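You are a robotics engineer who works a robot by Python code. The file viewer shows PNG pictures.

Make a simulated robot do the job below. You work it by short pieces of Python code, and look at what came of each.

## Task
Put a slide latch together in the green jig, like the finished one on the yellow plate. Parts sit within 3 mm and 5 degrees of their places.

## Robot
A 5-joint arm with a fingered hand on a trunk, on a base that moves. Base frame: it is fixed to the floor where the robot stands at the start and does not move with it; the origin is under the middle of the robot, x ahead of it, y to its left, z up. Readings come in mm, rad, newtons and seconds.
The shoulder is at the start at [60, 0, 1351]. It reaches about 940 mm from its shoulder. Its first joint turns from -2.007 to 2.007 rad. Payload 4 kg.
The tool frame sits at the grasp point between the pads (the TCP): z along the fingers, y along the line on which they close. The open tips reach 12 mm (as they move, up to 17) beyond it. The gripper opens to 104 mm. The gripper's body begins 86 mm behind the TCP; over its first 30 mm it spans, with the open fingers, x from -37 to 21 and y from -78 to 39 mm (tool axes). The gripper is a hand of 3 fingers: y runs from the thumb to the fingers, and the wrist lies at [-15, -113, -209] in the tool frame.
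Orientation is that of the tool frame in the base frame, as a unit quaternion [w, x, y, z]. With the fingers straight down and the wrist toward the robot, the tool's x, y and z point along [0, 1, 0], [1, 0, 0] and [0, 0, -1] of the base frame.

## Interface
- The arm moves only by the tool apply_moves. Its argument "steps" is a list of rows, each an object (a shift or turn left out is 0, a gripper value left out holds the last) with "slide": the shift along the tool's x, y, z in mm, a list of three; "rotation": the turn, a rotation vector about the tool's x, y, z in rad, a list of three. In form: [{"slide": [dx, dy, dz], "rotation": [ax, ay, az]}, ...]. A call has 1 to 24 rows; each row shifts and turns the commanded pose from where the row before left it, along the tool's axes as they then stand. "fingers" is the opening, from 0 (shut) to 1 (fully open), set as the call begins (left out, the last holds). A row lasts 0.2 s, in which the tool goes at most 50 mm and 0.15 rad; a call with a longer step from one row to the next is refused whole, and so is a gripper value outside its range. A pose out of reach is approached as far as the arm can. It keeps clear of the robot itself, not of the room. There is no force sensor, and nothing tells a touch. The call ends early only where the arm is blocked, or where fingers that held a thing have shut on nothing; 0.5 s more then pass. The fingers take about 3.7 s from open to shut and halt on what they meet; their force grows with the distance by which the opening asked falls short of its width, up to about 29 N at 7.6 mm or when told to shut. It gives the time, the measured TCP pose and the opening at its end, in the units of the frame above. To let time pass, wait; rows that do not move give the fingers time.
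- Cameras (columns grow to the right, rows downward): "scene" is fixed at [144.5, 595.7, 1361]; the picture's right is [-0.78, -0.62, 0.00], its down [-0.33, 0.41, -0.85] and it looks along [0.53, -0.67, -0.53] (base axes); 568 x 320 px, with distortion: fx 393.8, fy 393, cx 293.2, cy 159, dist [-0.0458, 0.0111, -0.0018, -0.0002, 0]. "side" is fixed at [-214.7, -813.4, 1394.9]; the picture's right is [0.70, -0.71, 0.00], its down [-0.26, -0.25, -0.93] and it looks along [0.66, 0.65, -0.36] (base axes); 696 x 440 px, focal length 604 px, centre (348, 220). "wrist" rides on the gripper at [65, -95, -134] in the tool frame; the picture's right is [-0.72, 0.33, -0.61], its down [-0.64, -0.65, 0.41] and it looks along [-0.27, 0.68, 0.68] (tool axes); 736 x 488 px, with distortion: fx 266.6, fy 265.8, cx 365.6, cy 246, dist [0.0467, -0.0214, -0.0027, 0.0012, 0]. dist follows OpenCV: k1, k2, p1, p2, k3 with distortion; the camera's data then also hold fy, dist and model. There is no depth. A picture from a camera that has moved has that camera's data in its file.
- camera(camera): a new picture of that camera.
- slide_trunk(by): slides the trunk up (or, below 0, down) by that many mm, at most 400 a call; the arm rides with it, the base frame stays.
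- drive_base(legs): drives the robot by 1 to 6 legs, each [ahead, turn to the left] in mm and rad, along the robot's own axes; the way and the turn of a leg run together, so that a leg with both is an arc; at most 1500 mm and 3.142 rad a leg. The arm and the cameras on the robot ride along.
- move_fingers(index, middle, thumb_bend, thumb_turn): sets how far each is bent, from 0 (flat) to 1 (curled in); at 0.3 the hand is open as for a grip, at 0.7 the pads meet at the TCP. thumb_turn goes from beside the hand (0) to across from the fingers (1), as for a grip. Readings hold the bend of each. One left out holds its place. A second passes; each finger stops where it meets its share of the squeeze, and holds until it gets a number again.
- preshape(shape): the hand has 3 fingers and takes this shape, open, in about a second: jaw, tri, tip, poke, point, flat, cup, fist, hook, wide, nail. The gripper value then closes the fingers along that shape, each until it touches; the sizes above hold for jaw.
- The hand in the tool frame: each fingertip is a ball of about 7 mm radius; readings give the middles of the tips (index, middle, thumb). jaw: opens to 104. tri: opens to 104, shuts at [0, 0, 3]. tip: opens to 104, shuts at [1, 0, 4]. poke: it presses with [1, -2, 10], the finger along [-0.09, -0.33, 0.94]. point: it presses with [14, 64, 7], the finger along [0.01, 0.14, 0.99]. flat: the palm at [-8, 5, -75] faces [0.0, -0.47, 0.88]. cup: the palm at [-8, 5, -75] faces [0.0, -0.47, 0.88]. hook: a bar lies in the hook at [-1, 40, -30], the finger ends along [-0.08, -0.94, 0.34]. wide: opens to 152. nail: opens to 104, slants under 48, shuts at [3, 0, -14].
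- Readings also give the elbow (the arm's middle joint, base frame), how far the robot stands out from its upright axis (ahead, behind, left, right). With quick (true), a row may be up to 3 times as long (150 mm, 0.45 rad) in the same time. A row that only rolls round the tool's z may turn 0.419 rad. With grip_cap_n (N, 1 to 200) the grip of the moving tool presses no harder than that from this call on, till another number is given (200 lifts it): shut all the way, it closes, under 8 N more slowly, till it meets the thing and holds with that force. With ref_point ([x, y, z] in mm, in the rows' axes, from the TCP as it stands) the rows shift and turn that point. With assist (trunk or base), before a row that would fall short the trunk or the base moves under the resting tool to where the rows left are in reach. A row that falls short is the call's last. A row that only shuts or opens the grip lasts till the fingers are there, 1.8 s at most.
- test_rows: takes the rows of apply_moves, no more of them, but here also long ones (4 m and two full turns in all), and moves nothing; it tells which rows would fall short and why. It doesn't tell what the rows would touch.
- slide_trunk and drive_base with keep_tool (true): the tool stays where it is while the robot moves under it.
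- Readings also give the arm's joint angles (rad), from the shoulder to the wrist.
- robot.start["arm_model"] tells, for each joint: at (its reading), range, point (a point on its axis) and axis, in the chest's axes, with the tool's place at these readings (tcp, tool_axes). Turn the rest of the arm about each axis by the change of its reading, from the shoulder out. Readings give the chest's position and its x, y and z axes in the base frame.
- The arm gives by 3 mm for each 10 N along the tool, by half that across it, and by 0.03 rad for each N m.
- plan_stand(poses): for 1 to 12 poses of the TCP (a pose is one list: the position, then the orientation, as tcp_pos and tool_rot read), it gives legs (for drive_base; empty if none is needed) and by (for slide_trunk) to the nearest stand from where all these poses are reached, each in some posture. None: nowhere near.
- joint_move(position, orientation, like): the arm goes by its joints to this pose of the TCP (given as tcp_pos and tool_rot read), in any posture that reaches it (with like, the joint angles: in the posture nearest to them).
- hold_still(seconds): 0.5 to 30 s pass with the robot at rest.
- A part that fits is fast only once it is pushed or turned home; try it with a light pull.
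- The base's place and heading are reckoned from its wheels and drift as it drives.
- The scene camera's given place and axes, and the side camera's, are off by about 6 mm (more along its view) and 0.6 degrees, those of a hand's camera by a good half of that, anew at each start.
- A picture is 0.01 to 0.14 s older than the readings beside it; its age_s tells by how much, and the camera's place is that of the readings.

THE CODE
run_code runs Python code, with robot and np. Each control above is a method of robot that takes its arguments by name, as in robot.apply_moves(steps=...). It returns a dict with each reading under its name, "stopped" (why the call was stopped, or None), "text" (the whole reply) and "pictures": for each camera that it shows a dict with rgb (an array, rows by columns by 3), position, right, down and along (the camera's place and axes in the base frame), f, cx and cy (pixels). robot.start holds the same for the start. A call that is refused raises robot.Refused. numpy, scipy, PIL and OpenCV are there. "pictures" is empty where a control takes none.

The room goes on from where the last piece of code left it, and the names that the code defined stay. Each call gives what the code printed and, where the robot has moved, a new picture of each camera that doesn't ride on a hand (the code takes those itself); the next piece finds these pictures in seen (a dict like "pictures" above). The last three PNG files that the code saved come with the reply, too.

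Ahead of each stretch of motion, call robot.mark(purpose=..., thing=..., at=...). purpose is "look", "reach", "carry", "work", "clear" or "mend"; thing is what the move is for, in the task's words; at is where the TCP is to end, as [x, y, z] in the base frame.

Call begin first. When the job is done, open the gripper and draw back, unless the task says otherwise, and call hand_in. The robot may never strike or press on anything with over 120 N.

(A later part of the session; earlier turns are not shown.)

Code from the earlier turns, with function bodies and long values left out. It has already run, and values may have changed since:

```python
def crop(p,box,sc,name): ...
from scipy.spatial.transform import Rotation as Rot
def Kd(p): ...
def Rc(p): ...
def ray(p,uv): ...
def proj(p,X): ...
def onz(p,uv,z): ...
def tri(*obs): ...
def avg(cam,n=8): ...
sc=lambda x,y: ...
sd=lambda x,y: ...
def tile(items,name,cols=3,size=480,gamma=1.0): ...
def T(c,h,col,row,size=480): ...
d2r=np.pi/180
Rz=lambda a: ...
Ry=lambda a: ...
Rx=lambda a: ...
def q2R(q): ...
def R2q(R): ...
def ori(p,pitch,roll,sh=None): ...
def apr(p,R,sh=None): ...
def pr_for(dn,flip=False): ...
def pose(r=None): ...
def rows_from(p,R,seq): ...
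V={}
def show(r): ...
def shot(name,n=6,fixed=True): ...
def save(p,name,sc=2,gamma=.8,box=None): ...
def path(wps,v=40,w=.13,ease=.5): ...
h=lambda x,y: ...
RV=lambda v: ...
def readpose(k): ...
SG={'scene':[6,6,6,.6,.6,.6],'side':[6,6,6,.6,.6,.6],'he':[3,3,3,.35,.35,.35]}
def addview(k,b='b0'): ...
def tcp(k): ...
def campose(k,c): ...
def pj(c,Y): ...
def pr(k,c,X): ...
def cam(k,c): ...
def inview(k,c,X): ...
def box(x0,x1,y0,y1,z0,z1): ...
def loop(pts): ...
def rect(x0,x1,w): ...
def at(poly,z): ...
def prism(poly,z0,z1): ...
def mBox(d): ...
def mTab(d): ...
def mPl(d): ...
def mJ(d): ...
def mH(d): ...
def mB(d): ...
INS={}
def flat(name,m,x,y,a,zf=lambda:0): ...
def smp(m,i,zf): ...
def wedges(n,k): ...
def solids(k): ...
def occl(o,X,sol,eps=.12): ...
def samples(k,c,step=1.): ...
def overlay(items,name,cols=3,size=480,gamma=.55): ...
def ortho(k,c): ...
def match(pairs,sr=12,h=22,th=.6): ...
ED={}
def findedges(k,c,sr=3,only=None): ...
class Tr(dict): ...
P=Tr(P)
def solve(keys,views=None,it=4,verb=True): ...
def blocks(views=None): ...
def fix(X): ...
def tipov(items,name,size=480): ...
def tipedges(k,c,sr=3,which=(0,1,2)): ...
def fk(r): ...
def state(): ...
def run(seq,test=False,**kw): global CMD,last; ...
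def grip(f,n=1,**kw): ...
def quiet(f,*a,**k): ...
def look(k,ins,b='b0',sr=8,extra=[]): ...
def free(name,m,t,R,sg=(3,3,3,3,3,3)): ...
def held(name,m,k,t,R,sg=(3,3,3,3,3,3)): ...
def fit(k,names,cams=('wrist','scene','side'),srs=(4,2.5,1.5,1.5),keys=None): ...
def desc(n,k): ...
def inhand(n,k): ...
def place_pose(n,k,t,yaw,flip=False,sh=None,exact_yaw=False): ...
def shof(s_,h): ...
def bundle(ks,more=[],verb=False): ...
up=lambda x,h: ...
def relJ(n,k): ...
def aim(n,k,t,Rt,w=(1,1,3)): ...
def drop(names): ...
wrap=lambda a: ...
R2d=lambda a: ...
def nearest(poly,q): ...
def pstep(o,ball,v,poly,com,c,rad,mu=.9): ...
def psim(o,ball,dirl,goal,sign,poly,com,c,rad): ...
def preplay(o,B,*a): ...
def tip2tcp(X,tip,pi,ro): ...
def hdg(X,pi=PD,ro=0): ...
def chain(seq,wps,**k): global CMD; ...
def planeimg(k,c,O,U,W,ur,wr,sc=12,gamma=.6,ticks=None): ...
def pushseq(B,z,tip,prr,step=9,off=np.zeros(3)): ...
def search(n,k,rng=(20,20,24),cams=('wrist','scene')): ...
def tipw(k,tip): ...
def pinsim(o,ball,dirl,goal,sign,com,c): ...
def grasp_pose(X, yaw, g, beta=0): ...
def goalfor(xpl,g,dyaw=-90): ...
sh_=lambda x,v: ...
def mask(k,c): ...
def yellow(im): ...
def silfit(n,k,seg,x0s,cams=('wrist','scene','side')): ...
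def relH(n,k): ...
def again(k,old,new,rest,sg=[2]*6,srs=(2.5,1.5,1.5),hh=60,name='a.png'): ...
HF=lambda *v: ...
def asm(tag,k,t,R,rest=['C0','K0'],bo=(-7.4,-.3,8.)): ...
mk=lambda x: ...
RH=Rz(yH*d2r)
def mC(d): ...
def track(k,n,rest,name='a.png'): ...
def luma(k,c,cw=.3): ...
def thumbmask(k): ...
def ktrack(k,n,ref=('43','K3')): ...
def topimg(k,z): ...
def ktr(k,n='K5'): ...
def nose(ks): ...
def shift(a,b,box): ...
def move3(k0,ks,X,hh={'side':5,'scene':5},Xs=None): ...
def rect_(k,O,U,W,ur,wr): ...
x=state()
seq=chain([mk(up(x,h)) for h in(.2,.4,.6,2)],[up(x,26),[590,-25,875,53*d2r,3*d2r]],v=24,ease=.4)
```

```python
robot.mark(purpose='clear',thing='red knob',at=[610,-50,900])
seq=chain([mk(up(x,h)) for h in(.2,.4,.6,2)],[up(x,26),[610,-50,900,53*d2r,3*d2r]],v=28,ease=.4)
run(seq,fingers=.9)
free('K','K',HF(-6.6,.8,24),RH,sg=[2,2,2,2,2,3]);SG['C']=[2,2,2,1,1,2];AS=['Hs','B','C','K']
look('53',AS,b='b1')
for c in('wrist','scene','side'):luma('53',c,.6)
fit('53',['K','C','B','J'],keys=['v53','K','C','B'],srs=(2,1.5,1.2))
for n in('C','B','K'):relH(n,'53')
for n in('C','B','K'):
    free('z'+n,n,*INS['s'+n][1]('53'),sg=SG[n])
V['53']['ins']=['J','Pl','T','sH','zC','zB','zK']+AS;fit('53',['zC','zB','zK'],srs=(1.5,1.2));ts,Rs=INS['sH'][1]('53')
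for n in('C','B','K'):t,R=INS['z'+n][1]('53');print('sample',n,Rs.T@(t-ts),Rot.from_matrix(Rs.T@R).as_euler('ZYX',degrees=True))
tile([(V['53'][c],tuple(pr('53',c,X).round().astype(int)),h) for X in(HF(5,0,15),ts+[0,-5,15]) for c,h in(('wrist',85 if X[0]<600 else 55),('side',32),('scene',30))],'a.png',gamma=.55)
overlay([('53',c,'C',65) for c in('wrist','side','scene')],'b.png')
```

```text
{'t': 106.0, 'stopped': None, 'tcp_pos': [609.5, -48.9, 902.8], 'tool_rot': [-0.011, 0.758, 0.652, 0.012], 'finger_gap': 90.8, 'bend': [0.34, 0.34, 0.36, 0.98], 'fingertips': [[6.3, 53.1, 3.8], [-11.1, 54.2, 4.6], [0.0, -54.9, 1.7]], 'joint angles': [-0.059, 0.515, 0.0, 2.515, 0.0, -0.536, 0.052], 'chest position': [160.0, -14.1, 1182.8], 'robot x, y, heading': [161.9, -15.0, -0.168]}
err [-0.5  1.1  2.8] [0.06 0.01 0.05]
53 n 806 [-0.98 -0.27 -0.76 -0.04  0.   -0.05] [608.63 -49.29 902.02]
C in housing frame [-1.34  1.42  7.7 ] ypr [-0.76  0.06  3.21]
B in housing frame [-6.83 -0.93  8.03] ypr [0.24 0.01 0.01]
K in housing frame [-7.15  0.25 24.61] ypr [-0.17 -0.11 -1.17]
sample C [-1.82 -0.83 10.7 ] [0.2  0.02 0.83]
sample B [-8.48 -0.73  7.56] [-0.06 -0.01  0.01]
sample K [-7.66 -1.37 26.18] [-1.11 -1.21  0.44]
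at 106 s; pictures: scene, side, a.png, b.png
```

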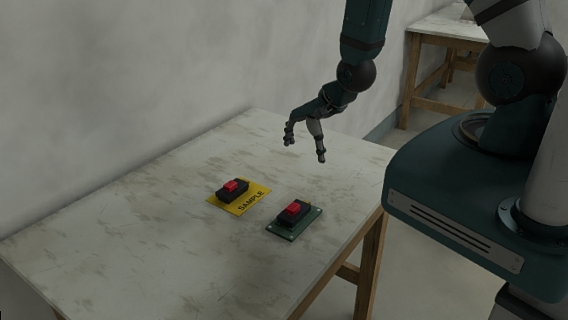

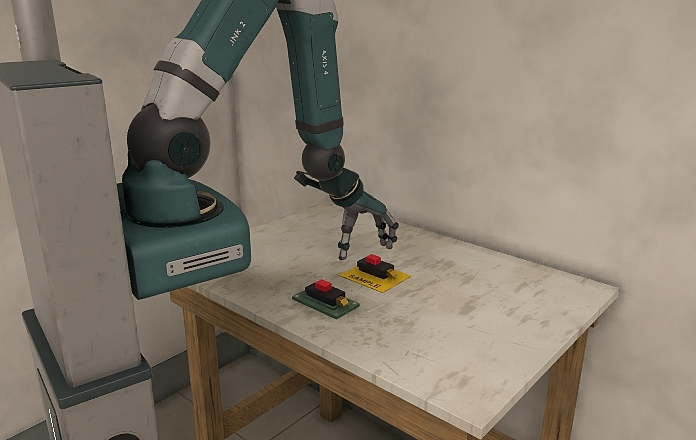

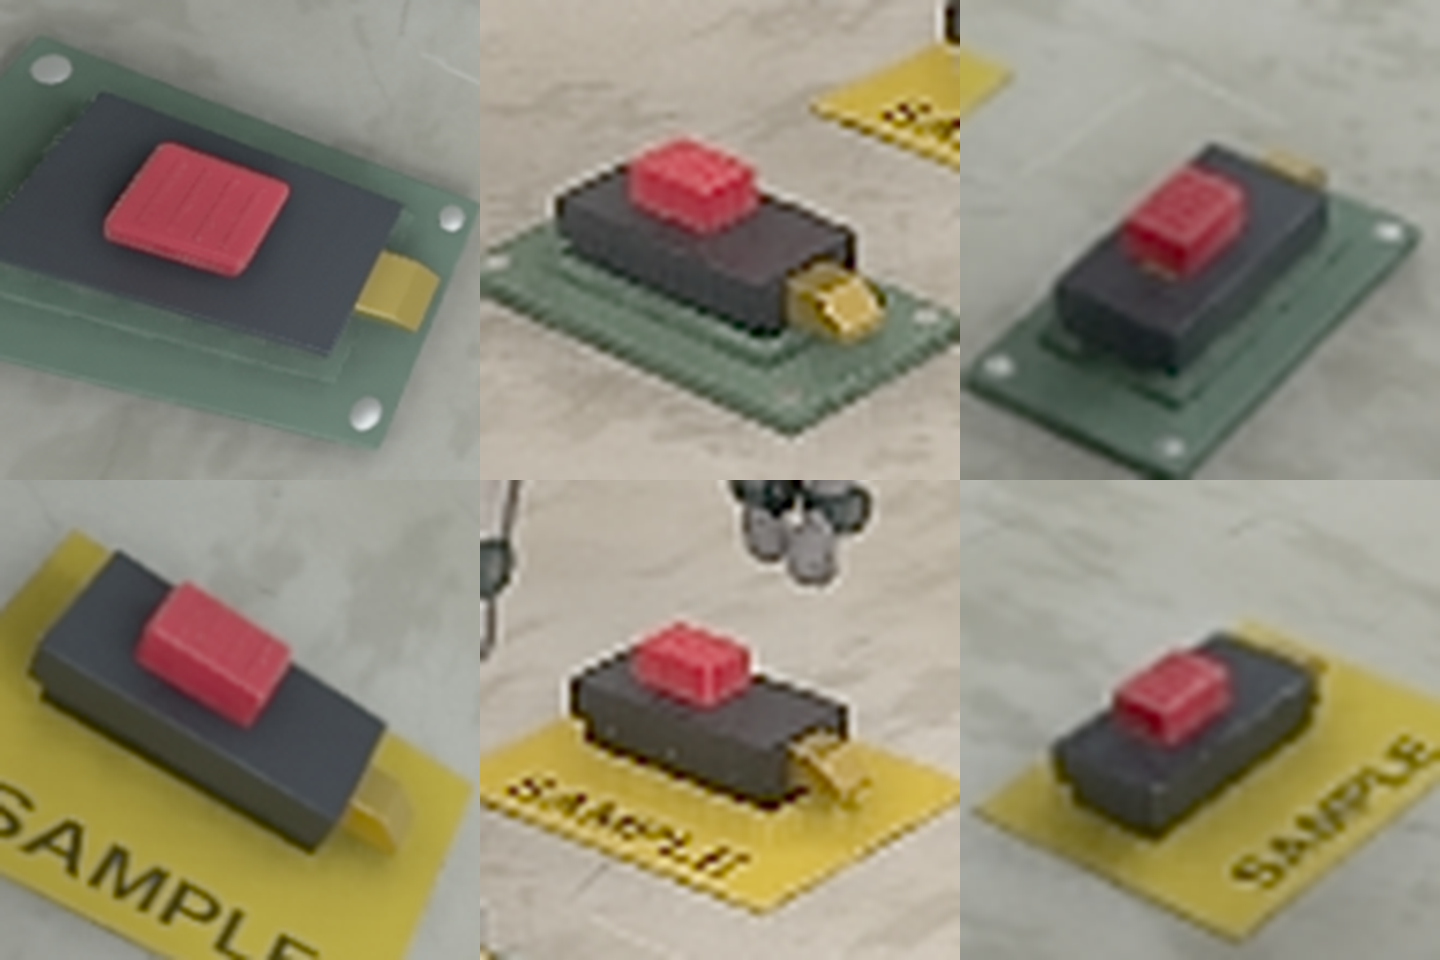

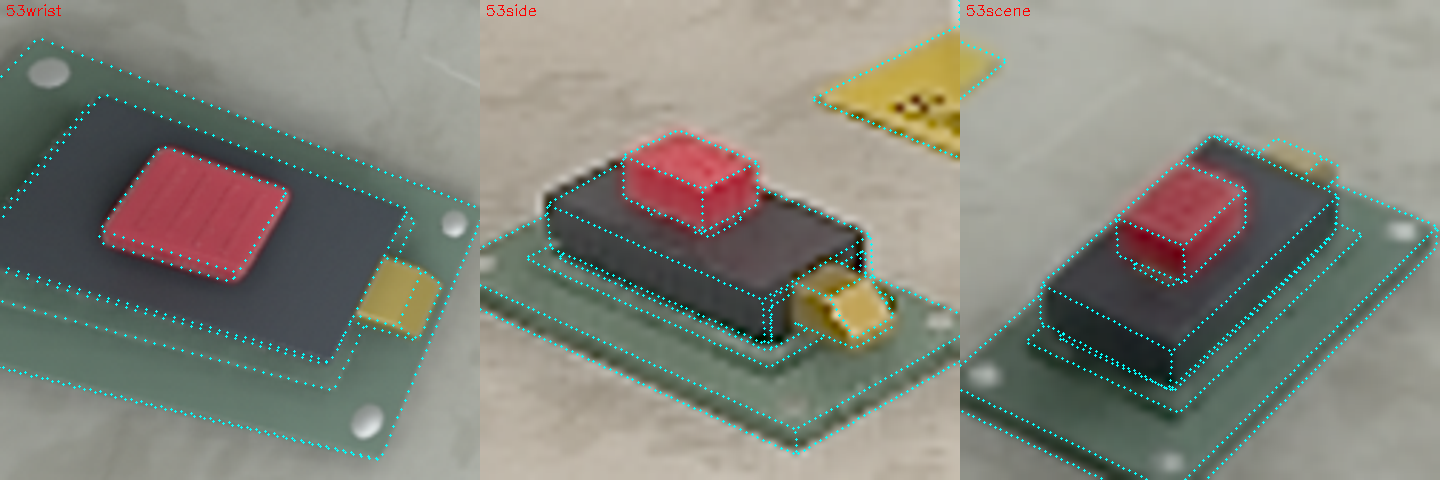

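```python
print('cover vs before knob',move3('47',['53'],HF(-38,-18,18),Xs=HF(-40,19,16)))
P['C'][:]=0
for sr in(1.5,1.2,1.2):
    for c in('wrist','side','scene'):
        findedges('53',c,sr,only=['C']);e=ED['53',c,'C'];E=np.array(mC(P['dC'])[0]);ok=E[e[0]][:,:,2].max(1)>12;ED['53',c,'C']=tuple(a[ok] for a in e)
    solve(['C'],['53'],verb=False)
relH('C','53')
print('sample moved',move3('0',['53'],ts+[0,0,25]))
```

```text
cover vs before knob [[-0.06  0.11 -0.18]]
C in housing frame [-1.66  0.22  9.65] ypr [-0.55  0.26  0.74]
sample moved [[-0.01 -0.07  0.07]]
at 106 s; pictures: none, as the robot has not moved
```

Request:
hand_in()

```text
Handed in.
```

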